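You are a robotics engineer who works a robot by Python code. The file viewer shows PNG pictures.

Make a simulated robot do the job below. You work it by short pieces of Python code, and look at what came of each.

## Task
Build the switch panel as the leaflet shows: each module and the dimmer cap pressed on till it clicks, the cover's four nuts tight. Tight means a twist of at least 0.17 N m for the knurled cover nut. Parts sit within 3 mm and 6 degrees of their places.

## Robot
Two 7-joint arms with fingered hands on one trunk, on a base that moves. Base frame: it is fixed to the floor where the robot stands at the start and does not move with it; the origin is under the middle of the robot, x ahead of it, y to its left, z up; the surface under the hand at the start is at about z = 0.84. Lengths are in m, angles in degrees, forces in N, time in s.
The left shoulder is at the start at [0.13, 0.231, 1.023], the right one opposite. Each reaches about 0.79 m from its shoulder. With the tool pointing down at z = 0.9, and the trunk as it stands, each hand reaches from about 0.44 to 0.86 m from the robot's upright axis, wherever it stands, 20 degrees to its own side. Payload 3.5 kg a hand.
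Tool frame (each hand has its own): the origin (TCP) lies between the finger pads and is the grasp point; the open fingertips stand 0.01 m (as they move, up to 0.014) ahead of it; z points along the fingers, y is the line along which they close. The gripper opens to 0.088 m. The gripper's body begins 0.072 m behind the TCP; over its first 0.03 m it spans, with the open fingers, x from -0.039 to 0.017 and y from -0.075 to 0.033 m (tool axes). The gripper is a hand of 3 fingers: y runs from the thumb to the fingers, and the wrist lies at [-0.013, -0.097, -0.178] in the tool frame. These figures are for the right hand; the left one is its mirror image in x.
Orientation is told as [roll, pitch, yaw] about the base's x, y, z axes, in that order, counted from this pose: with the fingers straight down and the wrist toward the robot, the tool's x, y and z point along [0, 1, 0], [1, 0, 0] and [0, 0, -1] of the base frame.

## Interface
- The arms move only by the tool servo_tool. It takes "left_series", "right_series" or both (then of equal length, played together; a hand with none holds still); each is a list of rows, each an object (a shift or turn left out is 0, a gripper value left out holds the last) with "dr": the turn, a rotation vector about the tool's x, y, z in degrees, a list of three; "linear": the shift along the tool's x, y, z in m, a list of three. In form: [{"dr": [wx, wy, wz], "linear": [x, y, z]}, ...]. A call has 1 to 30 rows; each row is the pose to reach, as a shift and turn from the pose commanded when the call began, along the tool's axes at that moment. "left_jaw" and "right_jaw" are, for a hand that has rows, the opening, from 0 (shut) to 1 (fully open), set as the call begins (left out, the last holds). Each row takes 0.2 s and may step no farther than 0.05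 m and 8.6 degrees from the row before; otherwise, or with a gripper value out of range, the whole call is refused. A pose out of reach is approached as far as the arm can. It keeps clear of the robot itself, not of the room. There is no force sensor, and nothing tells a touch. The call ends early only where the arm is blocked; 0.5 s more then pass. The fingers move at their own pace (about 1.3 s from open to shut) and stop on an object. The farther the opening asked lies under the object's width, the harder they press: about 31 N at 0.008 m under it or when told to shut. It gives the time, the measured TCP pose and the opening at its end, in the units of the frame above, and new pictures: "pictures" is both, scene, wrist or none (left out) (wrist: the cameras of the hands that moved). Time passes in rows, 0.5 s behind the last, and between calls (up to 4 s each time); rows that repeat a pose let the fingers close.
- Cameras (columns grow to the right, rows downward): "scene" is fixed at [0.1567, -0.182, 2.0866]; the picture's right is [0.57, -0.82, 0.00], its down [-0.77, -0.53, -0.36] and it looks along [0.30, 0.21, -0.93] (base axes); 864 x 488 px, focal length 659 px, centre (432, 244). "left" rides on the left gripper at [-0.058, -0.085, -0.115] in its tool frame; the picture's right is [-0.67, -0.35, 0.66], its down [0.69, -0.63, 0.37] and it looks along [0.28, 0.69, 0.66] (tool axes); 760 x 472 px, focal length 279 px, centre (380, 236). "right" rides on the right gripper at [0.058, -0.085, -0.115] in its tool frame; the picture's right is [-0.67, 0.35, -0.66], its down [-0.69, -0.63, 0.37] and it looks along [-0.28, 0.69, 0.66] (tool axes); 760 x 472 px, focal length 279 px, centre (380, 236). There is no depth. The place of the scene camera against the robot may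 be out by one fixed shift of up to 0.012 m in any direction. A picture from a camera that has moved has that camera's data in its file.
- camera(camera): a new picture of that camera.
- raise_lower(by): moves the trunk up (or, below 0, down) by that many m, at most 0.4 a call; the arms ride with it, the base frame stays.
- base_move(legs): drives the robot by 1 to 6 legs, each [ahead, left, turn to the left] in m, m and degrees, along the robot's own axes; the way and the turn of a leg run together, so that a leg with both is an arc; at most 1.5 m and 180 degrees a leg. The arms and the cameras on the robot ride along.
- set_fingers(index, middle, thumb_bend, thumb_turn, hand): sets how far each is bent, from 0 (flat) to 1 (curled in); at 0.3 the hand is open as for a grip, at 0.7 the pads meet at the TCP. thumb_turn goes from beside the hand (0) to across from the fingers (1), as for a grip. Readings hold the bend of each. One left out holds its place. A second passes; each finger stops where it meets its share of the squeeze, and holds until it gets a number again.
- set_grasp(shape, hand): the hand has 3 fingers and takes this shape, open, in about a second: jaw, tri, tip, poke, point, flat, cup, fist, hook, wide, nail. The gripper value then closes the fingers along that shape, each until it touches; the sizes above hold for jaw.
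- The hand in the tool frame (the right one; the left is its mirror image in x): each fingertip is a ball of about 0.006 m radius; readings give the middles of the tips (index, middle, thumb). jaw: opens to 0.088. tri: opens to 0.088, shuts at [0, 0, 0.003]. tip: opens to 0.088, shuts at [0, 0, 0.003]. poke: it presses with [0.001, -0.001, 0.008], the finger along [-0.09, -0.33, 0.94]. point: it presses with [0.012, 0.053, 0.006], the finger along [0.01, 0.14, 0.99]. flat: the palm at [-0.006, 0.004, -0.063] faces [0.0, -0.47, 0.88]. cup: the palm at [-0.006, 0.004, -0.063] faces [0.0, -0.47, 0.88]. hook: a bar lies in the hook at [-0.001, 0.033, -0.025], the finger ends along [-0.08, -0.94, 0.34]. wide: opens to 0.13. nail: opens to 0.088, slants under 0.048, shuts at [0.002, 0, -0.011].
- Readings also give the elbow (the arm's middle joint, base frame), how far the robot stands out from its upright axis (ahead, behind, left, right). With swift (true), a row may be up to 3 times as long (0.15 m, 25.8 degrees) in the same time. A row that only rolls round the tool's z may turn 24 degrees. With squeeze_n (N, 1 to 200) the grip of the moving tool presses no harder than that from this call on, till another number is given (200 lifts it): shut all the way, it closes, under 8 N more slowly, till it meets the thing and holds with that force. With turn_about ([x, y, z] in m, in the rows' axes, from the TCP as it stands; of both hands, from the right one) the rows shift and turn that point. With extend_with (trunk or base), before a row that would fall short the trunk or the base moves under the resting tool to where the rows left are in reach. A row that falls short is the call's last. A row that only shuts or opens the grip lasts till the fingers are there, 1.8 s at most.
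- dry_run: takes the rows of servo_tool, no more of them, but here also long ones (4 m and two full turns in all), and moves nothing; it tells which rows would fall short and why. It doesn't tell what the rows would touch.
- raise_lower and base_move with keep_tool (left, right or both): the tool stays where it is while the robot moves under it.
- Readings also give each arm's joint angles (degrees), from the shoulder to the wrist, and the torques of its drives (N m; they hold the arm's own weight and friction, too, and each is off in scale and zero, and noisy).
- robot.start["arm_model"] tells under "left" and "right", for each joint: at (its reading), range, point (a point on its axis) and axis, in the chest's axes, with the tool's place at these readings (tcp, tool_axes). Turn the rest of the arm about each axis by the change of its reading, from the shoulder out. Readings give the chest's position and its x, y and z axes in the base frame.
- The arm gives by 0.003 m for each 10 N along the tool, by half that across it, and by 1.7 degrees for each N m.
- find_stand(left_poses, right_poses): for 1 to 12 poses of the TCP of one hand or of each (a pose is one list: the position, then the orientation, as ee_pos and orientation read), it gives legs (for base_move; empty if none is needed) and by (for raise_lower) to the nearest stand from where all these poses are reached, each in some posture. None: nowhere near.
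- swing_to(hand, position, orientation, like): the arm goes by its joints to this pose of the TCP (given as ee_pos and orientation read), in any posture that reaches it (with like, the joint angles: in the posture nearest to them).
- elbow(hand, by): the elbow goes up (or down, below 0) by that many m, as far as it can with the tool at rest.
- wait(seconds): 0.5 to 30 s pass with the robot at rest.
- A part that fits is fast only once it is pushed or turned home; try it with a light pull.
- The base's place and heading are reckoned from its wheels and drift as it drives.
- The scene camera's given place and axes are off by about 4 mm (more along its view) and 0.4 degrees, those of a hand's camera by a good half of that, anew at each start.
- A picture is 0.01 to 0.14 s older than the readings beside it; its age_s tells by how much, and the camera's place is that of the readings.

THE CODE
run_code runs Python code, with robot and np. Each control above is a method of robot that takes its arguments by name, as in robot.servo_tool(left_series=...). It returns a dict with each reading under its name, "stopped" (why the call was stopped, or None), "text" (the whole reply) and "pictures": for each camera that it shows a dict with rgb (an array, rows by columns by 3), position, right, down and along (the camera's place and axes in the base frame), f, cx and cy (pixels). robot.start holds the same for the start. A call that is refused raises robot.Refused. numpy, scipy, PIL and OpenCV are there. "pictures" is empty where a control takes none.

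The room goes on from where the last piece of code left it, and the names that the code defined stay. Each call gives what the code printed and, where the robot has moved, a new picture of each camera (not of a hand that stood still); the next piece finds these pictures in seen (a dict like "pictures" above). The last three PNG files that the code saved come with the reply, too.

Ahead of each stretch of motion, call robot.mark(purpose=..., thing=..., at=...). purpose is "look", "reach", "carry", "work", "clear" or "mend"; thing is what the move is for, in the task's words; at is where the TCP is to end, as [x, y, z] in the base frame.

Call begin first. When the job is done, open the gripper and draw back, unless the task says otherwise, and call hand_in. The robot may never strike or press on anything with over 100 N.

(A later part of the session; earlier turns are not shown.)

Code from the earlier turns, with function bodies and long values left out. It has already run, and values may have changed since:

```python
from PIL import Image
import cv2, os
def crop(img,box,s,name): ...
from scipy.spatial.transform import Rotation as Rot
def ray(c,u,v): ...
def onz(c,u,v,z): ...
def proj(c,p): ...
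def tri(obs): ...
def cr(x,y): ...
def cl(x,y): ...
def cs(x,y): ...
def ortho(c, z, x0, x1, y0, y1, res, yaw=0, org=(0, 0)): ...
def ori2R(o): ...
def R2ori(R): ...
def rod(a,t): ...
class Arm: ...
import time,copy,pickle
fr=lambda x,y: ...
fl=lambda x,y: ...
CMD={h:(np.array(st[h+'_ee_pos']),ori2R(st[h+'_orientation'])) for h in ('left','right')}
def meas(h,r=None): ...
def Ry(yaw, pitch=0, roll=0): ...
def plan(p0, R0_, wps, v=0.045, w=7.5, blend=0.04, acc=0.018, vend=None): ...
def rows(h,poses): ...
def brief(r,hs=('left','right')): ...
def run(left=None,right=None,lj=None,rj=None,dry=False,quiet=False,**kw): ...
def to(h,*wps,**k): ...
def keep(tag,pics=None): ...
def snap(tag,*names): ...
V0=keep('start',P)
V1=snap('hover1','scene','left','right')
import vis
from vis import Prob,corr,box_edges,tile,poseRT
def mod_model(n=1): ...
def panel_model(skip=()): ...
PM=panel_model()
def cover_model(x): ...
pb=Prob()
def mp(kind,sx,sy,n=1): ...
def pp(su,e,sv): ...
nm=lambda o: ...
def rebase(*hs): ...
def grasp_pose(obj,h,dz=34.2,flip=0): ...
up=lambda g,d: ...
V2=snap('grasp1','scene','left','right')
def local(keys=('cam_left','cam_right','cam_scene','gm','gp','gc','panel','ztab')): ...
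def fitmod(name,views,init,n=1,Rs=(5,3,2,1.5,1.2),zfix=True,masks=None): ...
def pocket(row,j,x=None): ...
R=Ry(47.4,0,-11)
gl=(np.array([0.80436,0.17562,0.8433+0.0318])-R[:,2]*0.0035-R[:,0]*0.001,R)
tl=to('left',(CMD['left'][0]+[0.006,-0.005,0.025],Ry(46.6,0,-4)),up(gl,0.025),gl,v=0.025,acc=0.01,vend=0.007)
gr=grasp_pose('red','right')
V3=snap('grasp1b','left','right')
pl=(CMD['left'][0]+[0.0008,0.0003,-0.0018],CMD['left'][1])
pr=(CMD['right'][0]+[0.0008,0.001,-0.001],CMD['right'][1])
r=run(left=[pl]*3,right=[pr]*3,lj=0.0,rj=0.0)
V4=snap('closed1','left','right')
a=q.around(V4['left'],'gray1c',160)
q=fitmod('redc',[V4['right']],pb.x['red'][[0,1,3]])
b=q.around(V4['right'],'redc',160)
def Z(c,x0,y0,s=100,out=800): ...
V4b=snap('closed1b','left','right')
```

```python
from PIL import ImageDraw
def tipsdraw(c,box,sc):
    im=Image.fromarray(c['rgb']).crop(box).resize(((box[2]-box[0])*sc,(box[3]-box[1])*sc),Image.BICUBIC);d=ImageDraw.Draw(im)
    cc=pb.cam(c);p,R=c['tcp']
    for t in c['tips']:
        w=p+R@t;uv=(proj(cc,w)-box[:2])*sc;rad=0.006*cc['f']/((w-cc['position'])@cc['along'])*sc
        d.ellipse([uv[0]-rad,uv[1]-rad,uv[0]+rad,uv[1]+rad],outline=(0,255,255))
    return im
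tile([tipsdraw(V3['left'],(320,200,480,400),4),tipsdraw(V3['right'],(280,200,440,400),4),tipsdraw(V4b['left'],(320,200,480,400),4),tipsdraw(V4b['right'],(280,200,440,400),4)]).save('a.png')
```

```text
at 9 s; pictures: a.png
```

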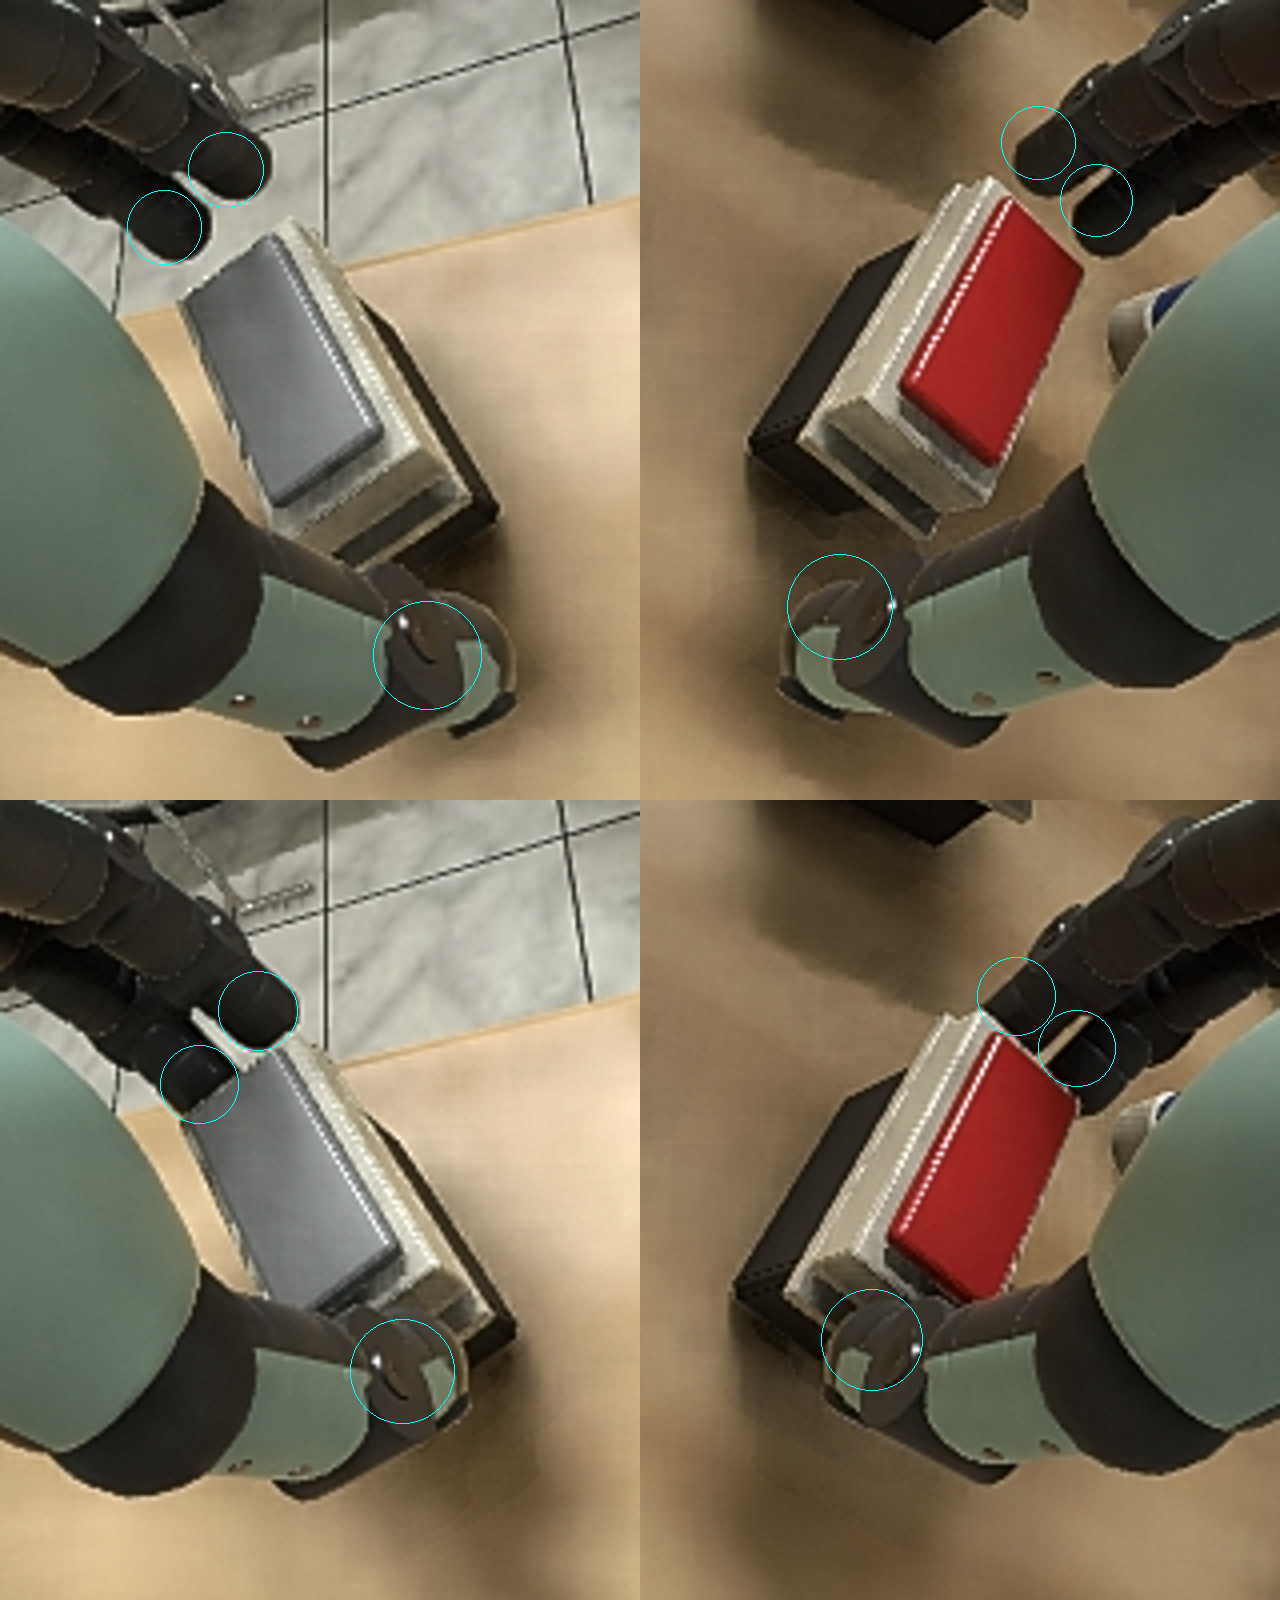

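```python
def mod_model(n=1,plate=True):
    def m(x):
        Lb,Wb,Hb,Ll,Hl,Lf,W,H,Wl=x['gm'];e=(n-1)*x['gp'][0];Wb=Wb+e;W=W+e;Wl=Wl+e
        B=[((-Lb/2,Lb/2),(-Wb/2,Wb/2),(0,Hb)),((-Ll/2,Ll/2),(-Wl/2,Wl/2),(Hb,Hb+Hl)),((-Lf/2,Lf/2),(-W/2,W/2),(Hb+Hl,H))]
        e0,e1,e2=[box_edges(b) for b in B]
        E=[e0[i] for i in (0,2,4,6,8,9,10,11)]+[e1[i] for i in (0,2,4,6,5,7)]+[e2[i] for i in (1,3,5,7,4,6,8,9,10,11)]
        pol=[(0,-1,-1),(0,1,-1),(-1,0,-1),(1,0,-1)]+[(0,0,0)]*4+[(0,0,1)]*4+[(0,0,0)]*12
        pol=[(0,0,0)]*8+[(0,0,1)]*4+[(0,0,0)]*12
        if plate and n==1: B=B+[((-18,18),(-10,10),(H-0.3,H+3.2))]
        return E,B,pol
    return m
M1,M2,M1L=mod_model(1),mod_model(2),mod_model(1,False)
def mp(kind,sx,sy,n=1):
    def f(x):
        Lb,Wb,Hb,Ll,Hl,Lf,W,H,Wl=x['gm'];e=(n-1)*x['gp'][0]
        return np.array({'top':[sx*Lf/2,sy*(W+e)/2,H],'fb':[sx*Lf/2,sy*(W+e)/2,Hb+Hl],'lip':[sx*Ll/2,sy*(Wl+e)/2,Hb+Hl],'lipb':[sx*Ll/2,sy*(Wl+e)/2,Hb],'bot':[sx*Lb/2,sy*(Wb+e)/2,0]}[kind])
    return f
old=pb;pb=Prob();pb.x={k:v.copy() for k,v in old.x.items()};pb.prior=dict(old.prior)
pb.var('gm',[36.8,18,23,48,3,42,22,36,22.4],[1,1,2,2,1,1,1,1,1])
pb.var('orange',[632,-478,843.3,2]);pb.var('tipoff',[0,0,0],[0.4,0.6,0.8])
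pb.x['cam_scene']=old.x['cam_scene'].copy()
for k,sx,sy,x,y in (('top',-1,1,385,658),('top',-1,-1,678,390),('fb',-1,1,447,718),('fb',-1,-1,737,447),('lip',-1,1,483,752),('lip',-1,-1,783,492),('lipb',-1,1,497,772),('lipb',-1,-1,797,513),('bot',-1,1,612,788),('bot',-1,-1,818,612),('top',1,1,25,268),('top',1,-1,248,35)):
    pb.addpt(V2['left'],'gray1b',mp(k,sx,sy),(425+x/8,168+y/8),0.4)
for k,sx,sy,x,y in (('top',-1,1,477,1480),('top',1,1,555,957),('top',1,-1,700,1122),('fb',-1,1,372,1470),('fb',1,1,463,967),('lipb',1,1,445,928),('lip',1,1,468,925),('lipb',-1,1,322,1512),('bot',1,1,230,1008),('bot',-1,1,118,1408),('bot',-1,-1,235,1540)):
    pb.addpt(V3['right'],'orange',mp(k,sx,sy),(420+x/8,368+(y-832)/8),0.4)
def addtip(c,i,uv,sig=1.0):
    p,R=c['tcp'];sgn=np.array([1 if c['name']=='right' else -1,1,1]);t=c['tips'][i]
    pb.addpt(c,None,lambda x:(p+R@(t+x['tipoff']*sgn*1e-3))*1e3,uv,sig)
addtip(V3['left'],0,(320+233/4,200+163/4));addtip(V3['left'],1,(320+172/4,200+226/4))
addtip(V3['right'],0,(280+410/4,200+160/4));addtip(V3['right'],1,(280+470/4,200+220/4))
pb.extra=[lambda x:np.array([x[k][2]-x['ztab'][0] for k in ('gray1','gray1b','red','dimmer','orange')])/0.05]
pb.solve(['gm','gray1b','orange'],edges=False);pb.report(['gm','gray1b','orange'])
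for c in (V0['left'],V0['right'],V1['scene']):
    pb.add(c,'panel',PM,w=0.6);pb.add(c,'cover',cover_model,w=0.6)
for c in (V1['left'],V2['left']): pb.add(c,'cover',cover_model,w=0.6)
for c in (V0['left'],V0['right'],V1['left']): pb.add(c,'gray1',M1)
for c in (V2['left'],V3['left']): pb.add(c,'gray1b',M1)
for c in (V1['right'],V2['right'],V3['right']): pb.add(c,'red',M1);pb.add(c,'dimmer',M2)
for c in (V1['right'],V3['right']): pb.add(c,'orange',M1L)
pb.add(V0['right'],'dimmer',M2)
free=['cam_left','cam_right','cam_scene','gm','gp','gc','panel','cover','gray1','gray1b','red','dimmer','orange','ztab','tipoff']
for c in (V0['left'],V0['right'],V1['left'],V1['right'],V2['left'],V2['right'],V3['left'],V3['right']): pb.var('v_'+c['name']+c['tag'],np.zeros(6),[.3,.3,.3,.06,.06,.06]);free.append('v_'+c['name']+c['tag'])
t=time.time();pb.fit(free,(2,1.5,1.2));pb.report(free);print(time.time()-t)
tile([pb.around(V2['left'],'gray1b',120),pb.around(V3['right'],'red',120),pb.around(V3['right'],'orange',110),pb.around(V3['right'],'dimmer',110)]).save('a.png')
tile([tipsdraw(V3['left'],(320,200,480,400),4),tipsdraw(V3['right'],(280,200,440,400),4),tipsdraw(V4b['left'],(320,200,480,400),4),tipsdraw(V4b['right'],(280,200,440,400),4)]).save('b.png')
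```

```text
gm [37.16 17.48 23.66 49.23  2.75 42.17 21.68 35.82 21.97] +- [0.46 0.28 0.39 0.36 0.3  0.25 0.17 0.3  0.2 ]
gray1b [804.68 175.7  843.27  47.16] +- [0.17 0.18 0.05 0.2 ]
orange [ 630.43 -466.12  843.27    3.06] +- [0.29 0.38 0.05 0.47]
cam_left [-0.69 -1.97  3.61  0.06 -0.16  0.26] +- [0.67 0.59 0.83 0.09 0.08 0.08]
cam_right [-0.28 -1.96 -1.07 -0.18  0.33  0.13] +- [0.71 0.63 1.   0.07 0.07 0.07]
cam_scene [-11.38  -3.     9.95   0.54   0.44  -0.21] +- [4.07 3.52 2.03 0.16 0.18 0.11]
gm [36.45 17.81 23.06 48.59  3.06 41.62 21.73 35.75 21.49] +- [0.13 0.09 0.1  0.13 0.05 0.1  0.08 0.11 0.1 ]
gp [ 22.9    3.26  38.65  73.67  71.57 124.29] +- [0.04 0.07 0.09 0.13 0.15 0.21]
gc [ 79.51 132.2   92.47  14.82  59.34   3.  ] +- [0.13 0.18 0.16 0.13 0.12 1.  ]
panel [466.86 -55.68 895.12  20.76] +- [0.75 0.48 1.04 0.08]
cover [661.19  51.83 867.56  20.8 ] +- [0.7  0.43 0.97 0.1 ]
gray1 [755.88 210.83 843.4   46.64] +- [0.65 0.51 1.   0.2 ]
gray1b [804.83 176.96 843.38  47.39] +- [0.58 0.58 1.   0.13]
red [ 624.04 -333.61  843.37   10.29] +- [0.95 0.53 1.   0.13]
dimmer [ 691.95 -273.98  843.42   33.99] +- [0.94 0.48 1.   0.14]
orange [ 632.49 -462.51  843.37    2.13] +- [1.11 0.74 1.   0.19]
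ztab [843.39] +- [1.]
tipoff [-0.3   0.03 -0.72] +- [0.35 0.56 0.7 ]
v_leftstart [ 0.02  0.03  0.03 -0.01  0.04 -0.01] +- [0.28 0.29 0.28 0.05 0.05 0.05]
v_rightstart [-0.04  0.17  0.08 -0.06  0.01 -0.  ] +- [0.27 0.27 0.27 0.05 0.05 0.05]
v_lefthover1 [ 0.17  0.04  0.33 -0.01 -0.01  0.  ] +- [0.28 0.29 0.27 0.06 0.06 0.06]
v_righthover1 [ 0.09  0.06 -0.62  0.03 -0.   -0.03] +- [0.22 0.21 0.21 0.04 0.05 0.04]
v_leftgrasp1 [ 0.25 -0.32 -0.27  0.03  0.03 -0.01] +- [0.23 0.24 0.26 0.06 0.06 0.06]
v_rightgrasp1 [ 0.14 -0.42 -0.75  0.06  0.04  0.06] +- [0.2  0.21 0.19 0.05 0.05 0.04]
v_leftgrasp1b [-0.46  0.2  -0.   -0.01 -0.06  0.03] +- [0.24 0.24 0.26 0.05 0.05 0.06]
v_rightgrasp1b [-0.19  0.14  1.27 -0.03 -0.03 -0.02] +- [0.2  0.2  0.18 0.04 0.04 0.04]
   left start panel n 411 med 0.1
   left start cover n 228 med 0.09
   right start panel n 585 med 0.06
   right start cover n 216 med 0.13
   scene hover1 panel n 346 med 0.22
   scene hover1 cover n 193 med 0.17
   left hover1 cover n 30 med 0.21
   left start gray1 n 37 med 0.18
   right start gray1 n 53 med 0.18
   left hover1 gray1 n 132 med 0.15
   left grasp1 gray1b n 119 med 0.23
   left grasp1b gray1b n 134 med 0.11
   right hover1 red n 109 med 0.12
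   right hover1 dimmer n 146 med 0.1
   right grasp1 red n 155 med 0.12
   right grasp1 dimmer n 182 med 0.1
   right grasp1b red n 153 med 0.11
   right grasp1b dimmer n 183 med 0.09
   right hover1 orange n 112 med 0.11
   right grasp1b orange n 157 med 0.2
   right start dimmer n 54 med 0.19
23.56302547454834
at 9 s; pictures: a.png, b.png
```

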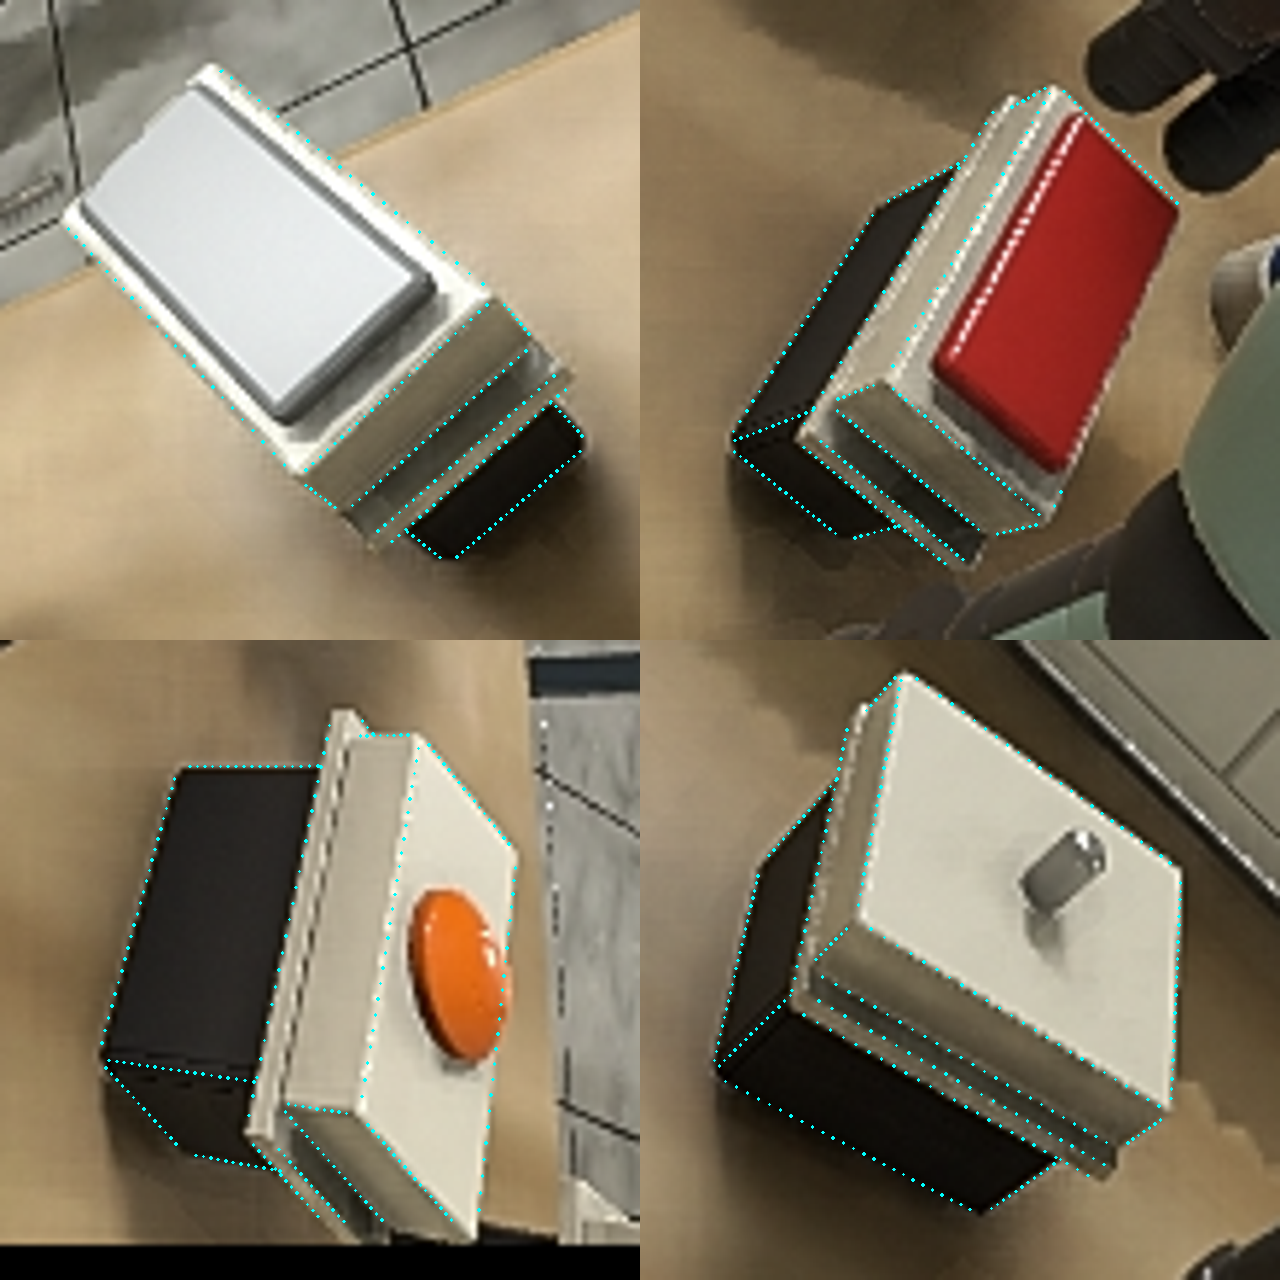

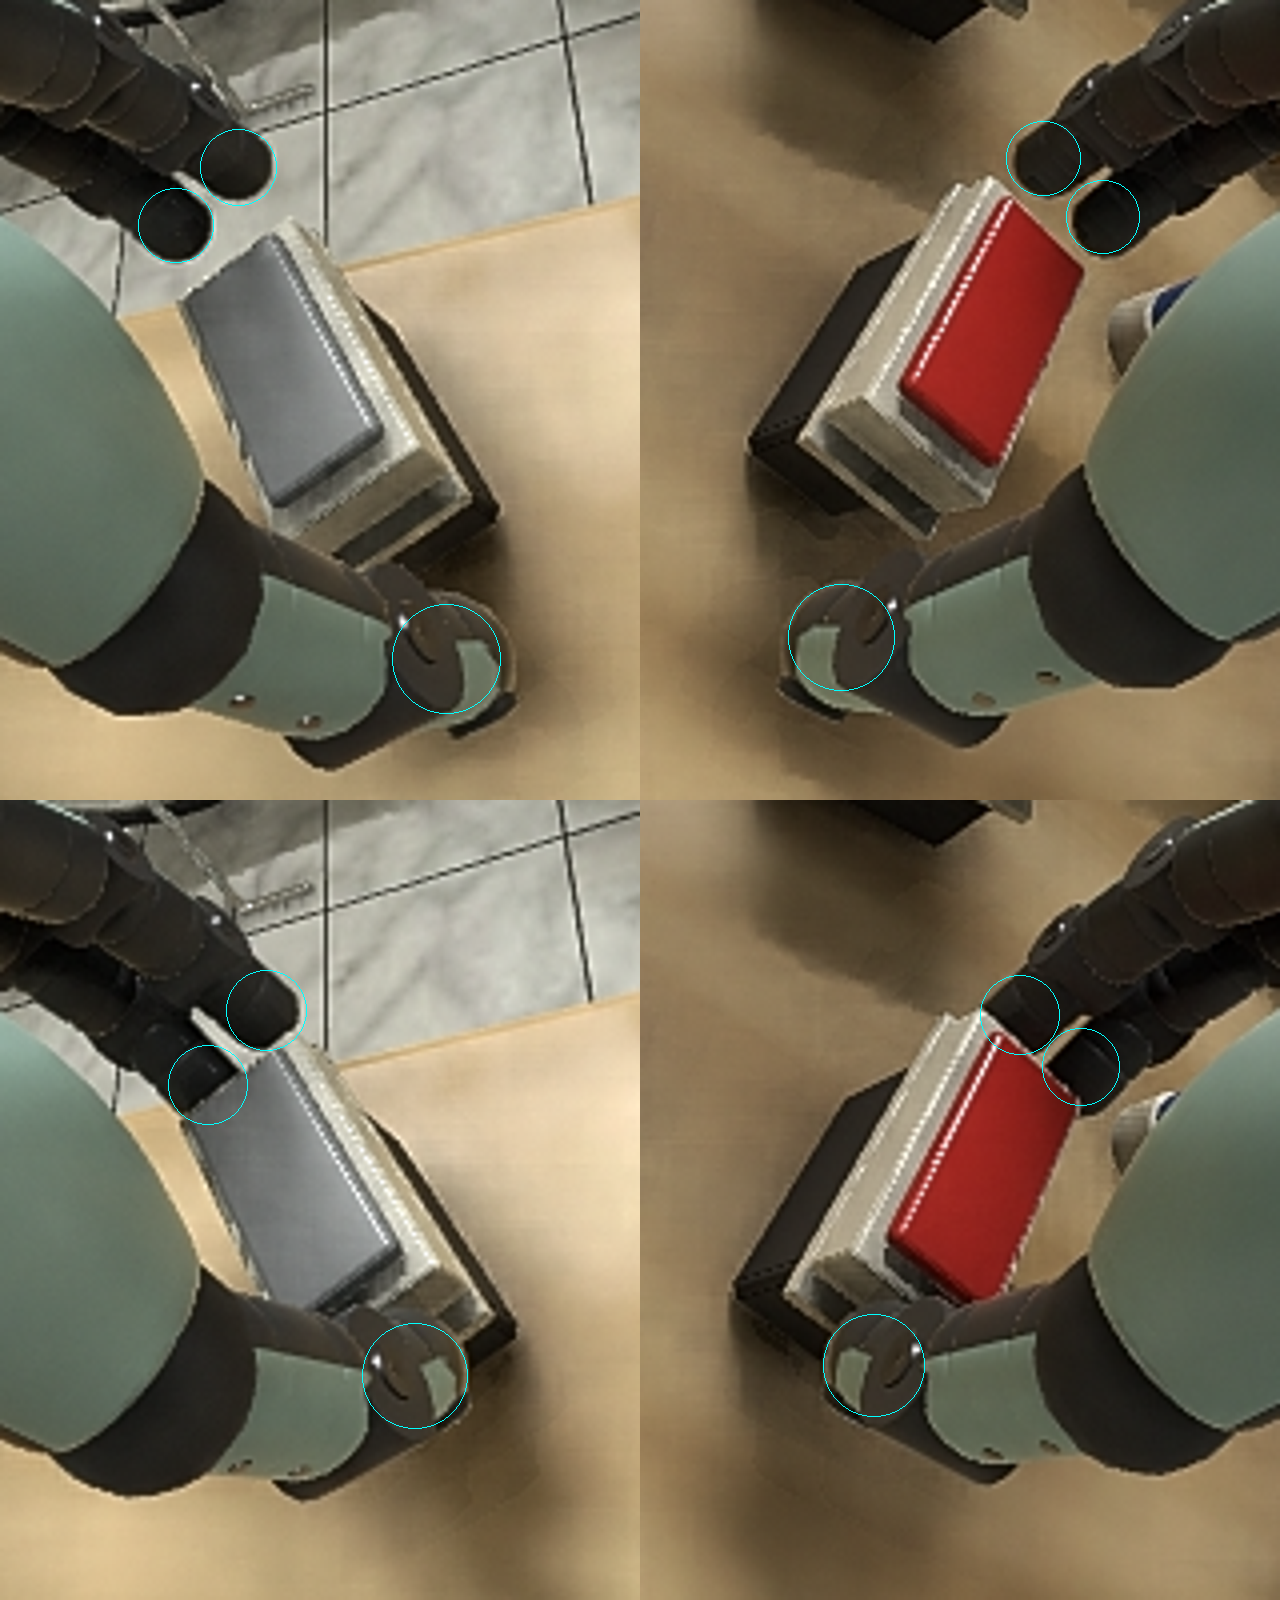

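```python
from scipy.ndimage import map_coordinates
def handmask(c):
    # thumb, from its reported tip
    cc=pb.cam(c);p,R=c['tcp'];t=c['tips'][2];m=np.zeros(c['rgb'].shape[:2],np.uint8)
    for s in np.linspace(0,1,14):
        w=p+R@(t+s*np.array([0,-0.010,-0.034]));uv=proj(cc,w);rad=(0.0075+0.004*s)*cc['f']/((w-cc['position'])@cc['along'])
        cv2.circle(m,(int(uv[0]),int(uv[1])),int(rad+1),1,-1)
    g=c['rgb'].astype(int)
    sx=1 if c['name']=='right' else -1
    poly=np.array([[392,318],[396,296],[412,270],[440,250],[480,238],[760,200],[760,472],[400,380]])
    if sx<0: poly=poly*[-1,1]+[763,1]
    cv2.fillPoly(m,[poly.astype(np.int32)],1)
    return m>0
def score(q,it,pose):
    q.x[it['obj']]=np.array(pose,float);idx,ts,uv,n,pl=q.sample(it,3.0);img=vis.lin(it['c'])
    f=lambda p:np.stack([map_coordinates(img[...,ch],[p[:,1]-.5,p[:,0]-.5],order=1,mode='nearest') for ch in range(3)],-1)
    g=f(uv+n*1.2)-f(uv-n*1.2);m=np.linalg.norm(g,axis=1)/1.73
    m=np.where((pl!=0)&(g.sum(1)*pl<0),0,m)
    return np.minimum(m,50).mean()
def coarse(q,it,x0,steps):
    # steps: list of (vector, values)
    best=np.array(x0,float)
    import itertools
    cand=[best+sum(np.array(v)*a for (v,_),a in zip(steps,comb)) for comb in itertools.product(*[s[1] for s in steps])]
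    sc=[score(q,it,c_) for c_ in cand];q.x[it['obj']]=cand[int(np.argmax(sc))];return q.x[it['obj']]
def pose6(R,t): 
    e=Rot.from_matrix(R).as_euler('xyz',degrees=True);return np.r_[t*1e3,e[2],e[0],e[1]]
def fithand(c,x0,model,sig=(3,3,1.0,4,3,3),search=True,q=None):
    q=q or local();x0=np.r_[x0,np.zeros(6-len(x0))];q.var('held',x0,sig);q.items=[];q.add(c,'held',model,mask=handmask(c))
    if search:
        a=np.radians(x0[3]);ex=[np.cos(a),np.sin(a),0,0,0,0];ey=[-np.sin(a),np.cos(a),0,0,0,0]
        coarse(q,q.items[0],x0,[(ex,np.arange(-4,4.1,1)),(ey,np.arange(-2,2.1,1)),([0,0,0,1,0,0],[-4,0,4])])
    q.fit(['held'],(3,2,1.5,1.2));q.report(['held'])
    R,t=poseRT(q.x['held']);p,Rt=c['tcp']
    print('  tips in part frame',np.round(((p+c['tips']@Rt.T)-t)@R*1e3,1).tolist())
    return q,(Rt.T@R,Rt.T@(t-p))
q,Hl=fithand(V4b['left'],pb.x['gray1b'],M1,(3,3,0.5,4,2,2));a=q.around(V4b['left'],'held',140,840)
q,Hr=fithand(V4b['right'],pb.x['red'],M1,(3,3,0.5,4,2,2));b=q.around(V4b['right'],'held',140,840)
tile([a,b]).save('a.png')
```

```text
held [803.44 174.1  843.66  49.45  -0.16   0.28] +- [0.13 0.21 0.28 0.15 0.12 0.23]
   left closed1b held n 99 med 0.1
  tips in part frame [[30.5, -7.8, 31.4], [27.8, 6.3, 29.7], [-28.0, -0.9, 32.0]]
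held [ 618.92 -334.61  843.74   11.3    -0.11    0.09] +- [0.26 0.08 0.28 0.15 0.13 0.22]
   right closed1b held n 116 med 0.11
  tips in part frame [[28.9, 2.7, 31.3], [30.2, -10.9, 30.9], [-27.6, -1.0, 30.9]]
at 9 s; pictures: a.png
```

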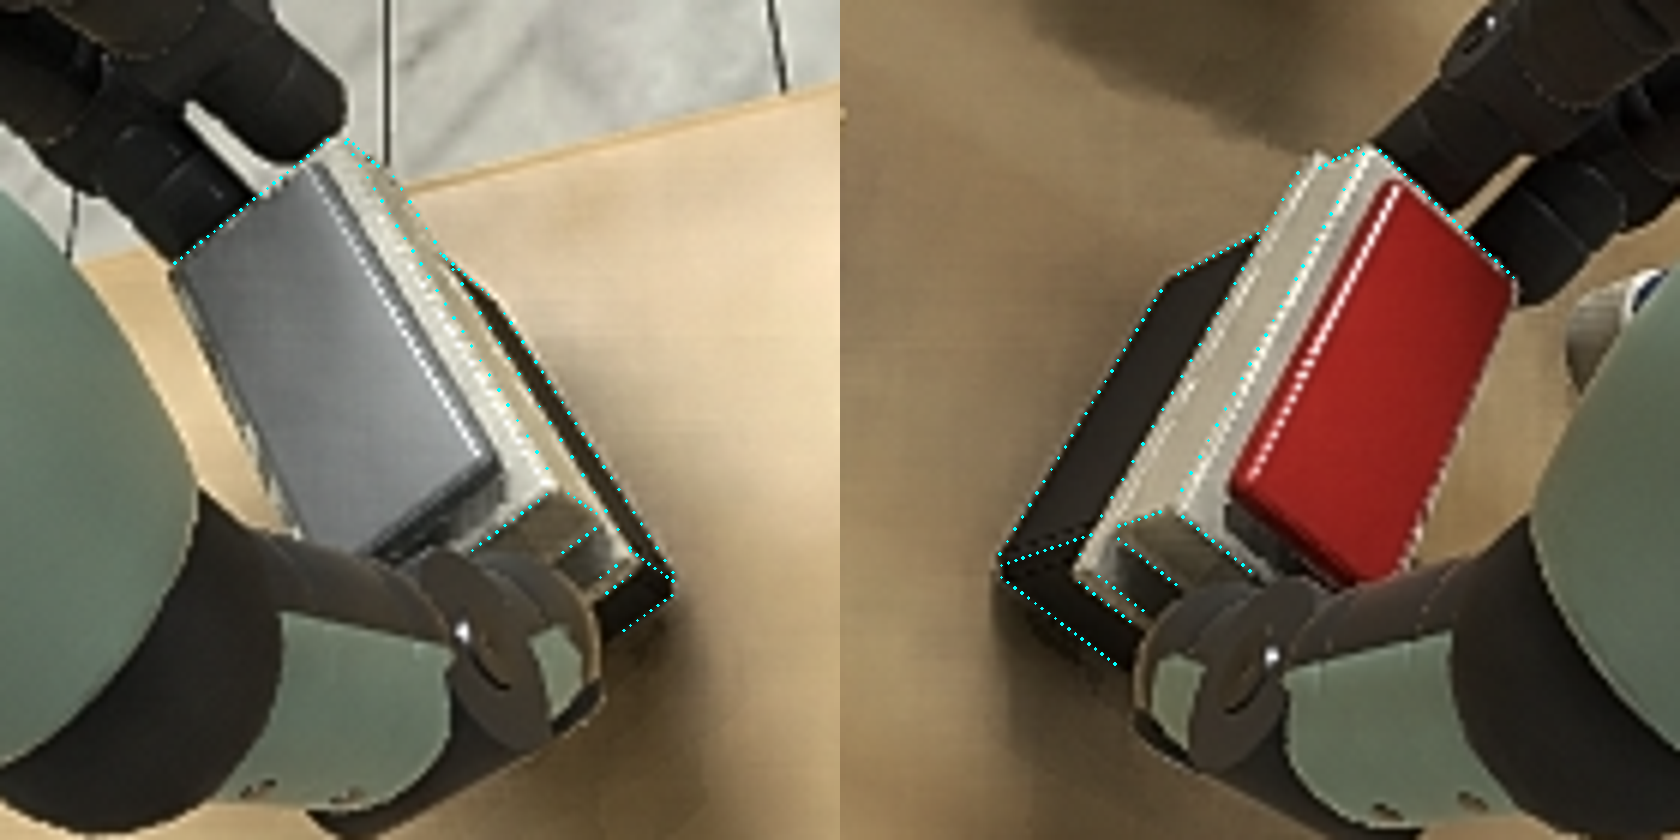

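```python
def tool_for(H,Rm,pm):
    Rt=Rm@H[0].T;return pm-Rt@H[1],Rt
def seat(row,j,dz,x=None):
    # module pose with its bottom dz mm above the grid top
    x=x or pb.x;R,t=poseRT(x['panel']);return R,t+R@(pocket(row,j,x)+[0,0,dz])*1e-3
rebase('left')
T=tool_for(Hl,*seat(-1,4,12))
p0=CMD['left'][0]
tl=to('left',(p0+[-0.004,0,0.06],None),(np.array([0.72,0.13,0.985]),Ry(42,0,-11)),up(T,0.045),T,v=0.048,acc=0.012,vend=0.009)
run(left=tl,dry=True)
robot.mark(purpose='carry',thing='grey blank module',at=T[0].tolist())
r=run(left=tl)
print(r['left_fingertips'])
V5=snap('hoverG1','left')
```

```text
17 rows; every row is in reach
left fingertips at the last pose, as now bent (base frame): [[0.475, -0.097, 0.937], [0.468, -0.085, 0.935], [0.42, -0.11, 0.937]]
left t 13.1 pos [ 0.4456 -0.1004  0.9388] ori [-10.7, -0.6, 18.8] w 0.0295 err mm [-0.4  0.6 -2.6] q [138.1, 27.5, -83.8, 108.9, 117.5, -111.3, 169.5]
left joints allow a turn about the tool's z of: [190.0, -30.0]
[[-0.0059, 0.0232, 0.0029], [0.0093, 0.0229, 0.0027], [-0.0012, -0.0253, 0.0034]]
at 13 s; pictures: scene, right, left
```

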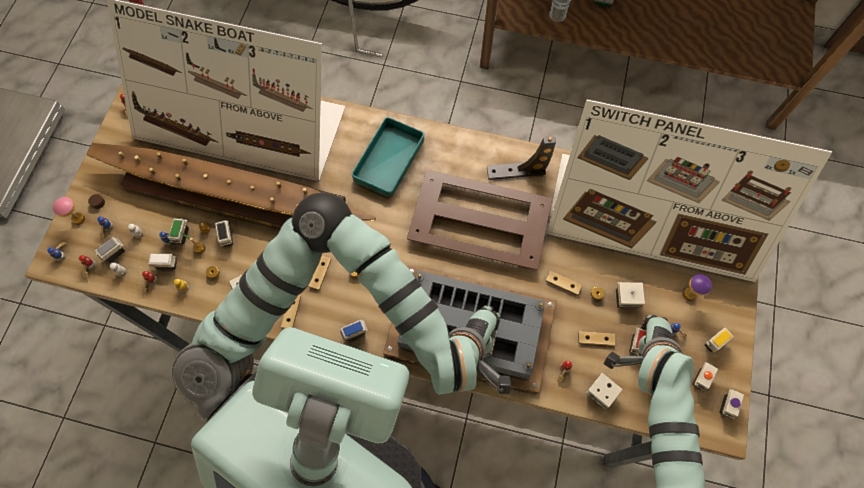

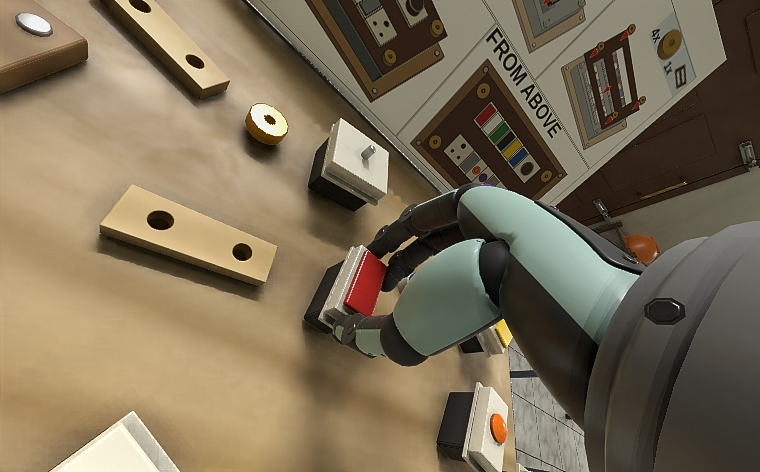

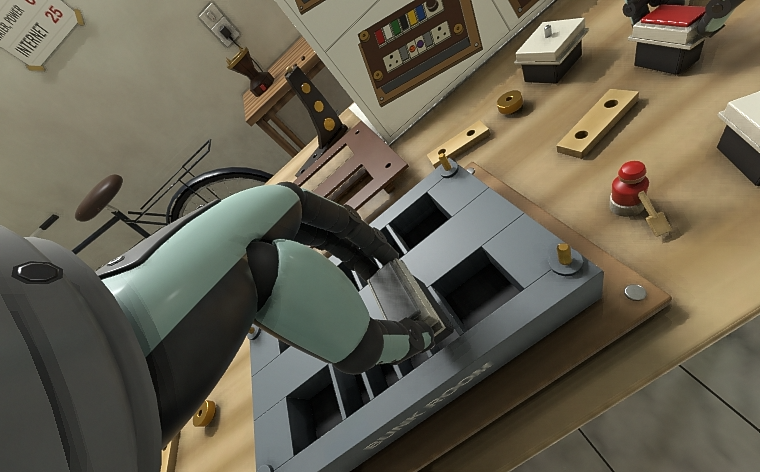

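```python
print(r['text'])
V5=snap('hoverG1','left','right')
tile([tipsdraw(V5['left'],(320,200,480,400),5),tipsdraw(V5['right'],(280,200,440,400),5)]).save('a.png')
crop(V5['left']['rgb'],(600,0,760,100),8,'b.png')
```

```text
t: 13.1
left_ee_pos: [0.4456, -0.1004, 0.9388]
left_orientation: [-10.7, -0.6, 18.8]
left_width: 0.0295
left_shape: jaw
left_bend: [0.55, 0.55, 0.55, 1.0]
left_fingertips: [[-0.0059, 0.0232, 0.0029], [0.0093, 0.0229, 0.0027], [-0.0012, -0.0253, 0.0034]]
left_joint angles: [138.1, 27.5, -83.8, 108.9, 117.5, -111.3, 169.5]
left_joint torques: [14.46, 5.91, 7.52, -2.26, -0.35, -0.28, 0.01]
left_elbow: [0.3891, 0.1886, 1.175]
right_ee_pos: [0.6224, -0.3357, 0.8779]
right_orientation: [0.0, 0.1, 10.3]
right_width: 0.0278
right_shape: jaw
right_bend: [0.52, 0.62, 0.55, 1.0]
right_fingertips: [[0.0074, 0.0252, 0.0034], [-0.0088, 0.0152, 0.0018], [0.0008, -0.023, 0.0009]]
right_joint angles: [101.0, 90.6, -80.7, 101.1, -110.9, 58.9, -166.4]
right_joint torques: [11.44, 2.98, 4.02, -1.44, 0.01, -0.15, 0.01]
right_elbow: [0.269, -0.4946, 1.0816]
left joints allow a turn about the tool's z of: [190.0, -30.0]
trunk travel left (down, up): [-0.1, 0.355]
robot x, y, heading: [0.0046, 0.0004, -0.0]
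stands out: [0.673, 0.241, 0.293, 0.568]
chest position: [0.0712, -0.0007, 1.0109]
chest axes: [[0.9458, 0.0005, -0.3247], [0.0, 1.0, 0.0017], [0.3247, -0.0016, 0.9458]]
at 13 s; pictures: a.png, b.png
```

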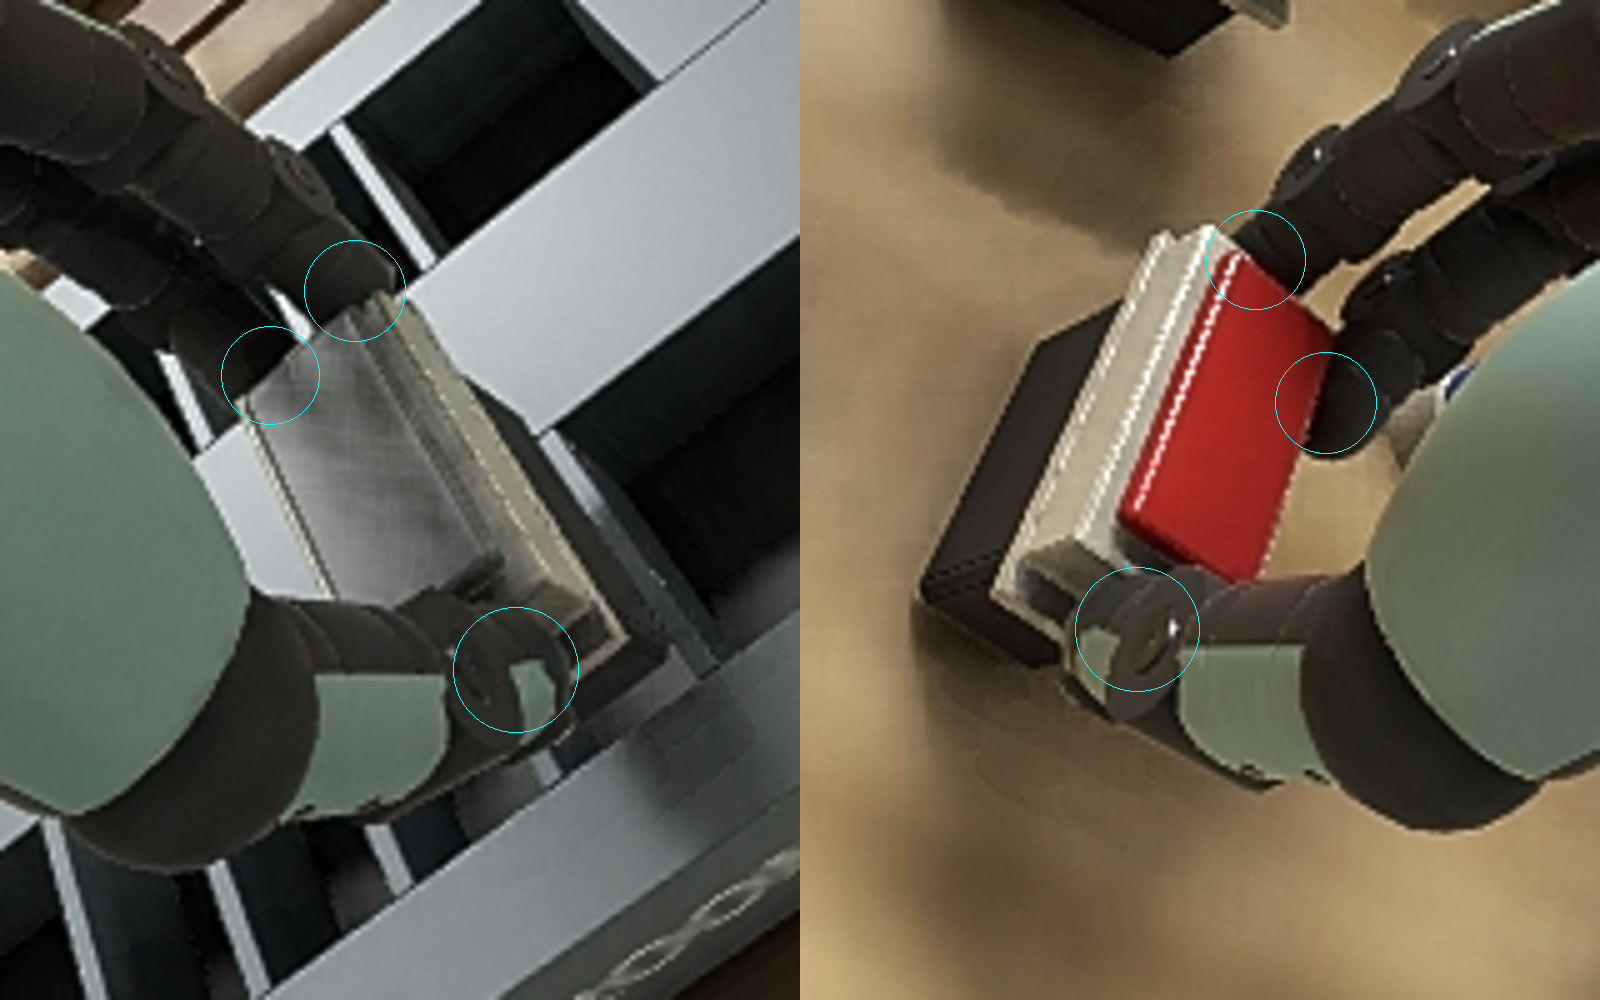

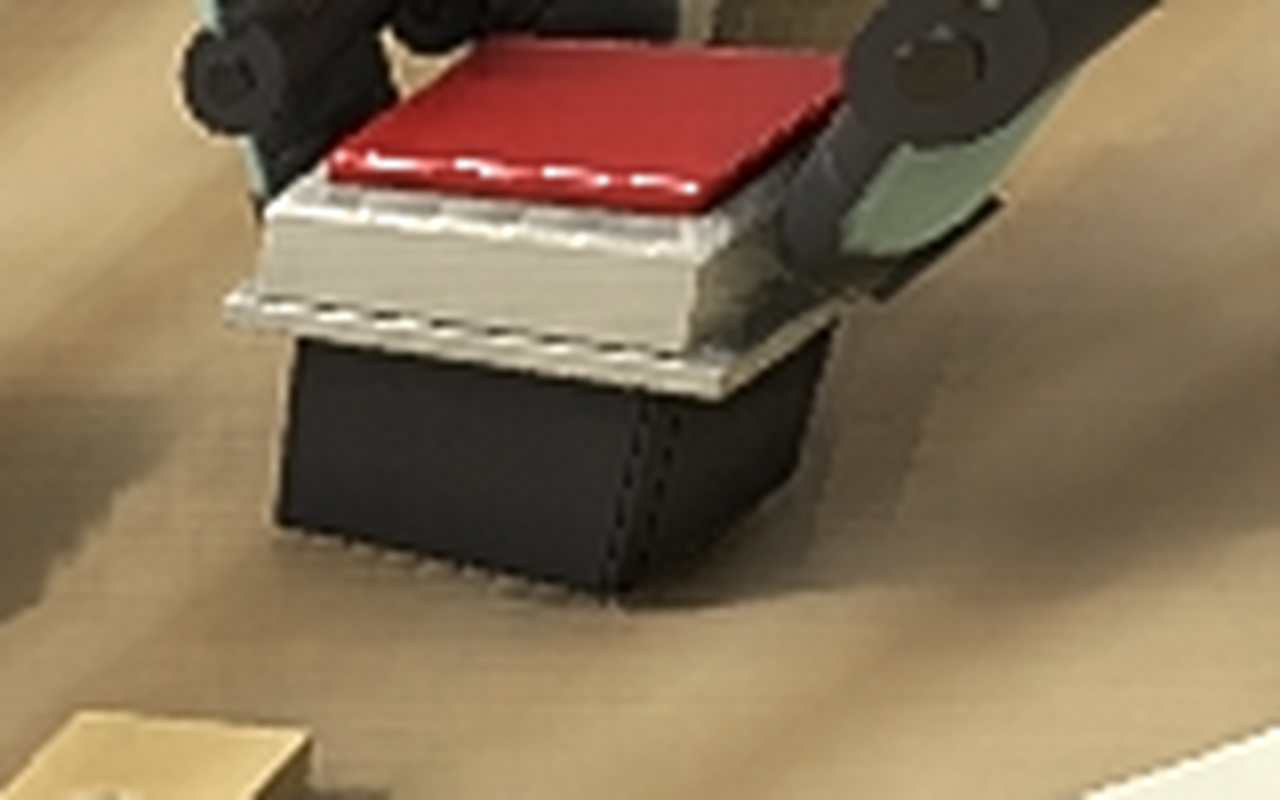

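```python
def fullmask(c,q=None,objs=()):
    m=handmask(c).astype(np.uint8);cc=pb.cam(c);p,R=c['tcp']
    poly=np.array([[455,188],[480,180],[530,190],[640,255],[700,228],[760,215],[760,472],[575,472],[555,400],[497,325],[420,372],[390,365],[460,235]])
    tp=[proj(cc,p+R@t) for t in c['tips'][:2]]
    if c['name']=='left': poly=poly*[-1,1]+[763,1]
    cv2.fillPoly(m,[poly.astype(np.int32)],1)
    kn=np.array([[462,200],[470,235]]) if c['name']=='right' else np.array([[300,200],[290,235]])
    for a,b in zip(tp,kn):
        cv2.line(m,tuple(a.astype(int).tolist()),tuple(b.tolist()),1,44)
    for obj,model in objs:
        pts_=np.array([[x,y,z] for b in model(q.x)[1] for x in b[0] for y in b[1] for z in b[2]])
        for b in model(q.x)[1]:
            uv=proj(q.cam(c),q.world(obj,[[x,y,z] for x in b[0] for y in b[1] for z in b[2]]))
            cv2.fillConvexPoly(m,cv2.convexHull(uv.astype(np.int32)),1)
    return cv2.dilate(m,np.ones((7,7),np.uint8))>0
PLACED={}
def panel_full(x):
    E,B,pol=panel_model(tuple(PLACED))(x);E=list(E);B=[];pol=list(pol)
    for (row,j),n in PLACED.items():
        c0=pocket(row,j,x)+[0,0,-x['gm'][2]];e,b,pl=mod_model(n)(x)
        B+=[tuple((lo+c0[i],hi+c0[i]) for i,(lo,hi) in enumerate(bb)) for bb in b[1:]]
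    return E,B,pol
def fitboth(c,H,model,search=True,sig=(3,3,3,4,4,4),model_p=None):
    p,Rt=c['tcp'];x0=pose6(Rt@H[0],p+Rt@H[1])
    q,H2=fithand(c,x0,model,sig,search)
    q.var('pan',np.r_[pb.x['panel'],0,0],[2,2,1.5,0.4,0.2,0.2])
    it=q.items;q.items=[];q.add(c,'pan',model_p or panel_full,mask=fullmask(c,q,[('held',model)]))
    q.fit(['pan'],(5,3,2,1.2));q.report(['pan']);q.items+=it
    return q,H2
def rel(q,row,j):
    Rp,tp=poseRT(q.x['pan']);Rm,tm=poseRT(q.x['held'])
    d=Rp.T@(tm-tp)*1e3-pocket(row,j);e=Rot.from_matrix(Rp.T@Rm).as_euler('xyz',degrees=True)
    print('part vs pocket: u,v,z mm',np.round(d,2),'roll,pitch,yaw',np.round(e,2));return d,e
q,Hl=fitboth(V5['left'],Hl,M1);rel(q,-1,4)
q.draw(V5['left'],(240,150,620,472),4).save('a.png')
q.around(V5['left'],'held',130,910).save('b.png')
```

```text
held [ 443.37 -103.44  905.7    21.12    0.11    1.23] +- [0.19 0.15 0.34 0.23 0.15 0.26]
   left hoverG1 held n 79 med 0.19
  tips in part frame [[25.4, -5.2, 32.2], [25.8, 9.8, 29.5], [-22.8, 1.3, 29.2]]
pan [466.01 -55.38 895.64  20.89   0.1   -0.1 ] +- [0.04 0.04 0.06 0.03 0.06 0.07]
   left hoverG1 pan n 277 med 0.12
part vs pocket: u,v,z mm [-1.43 -2.47 10.18] roll,pitch,yaw [0.02 1.33 0.23]
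at 13 s; pictures: a.png, b.png
```

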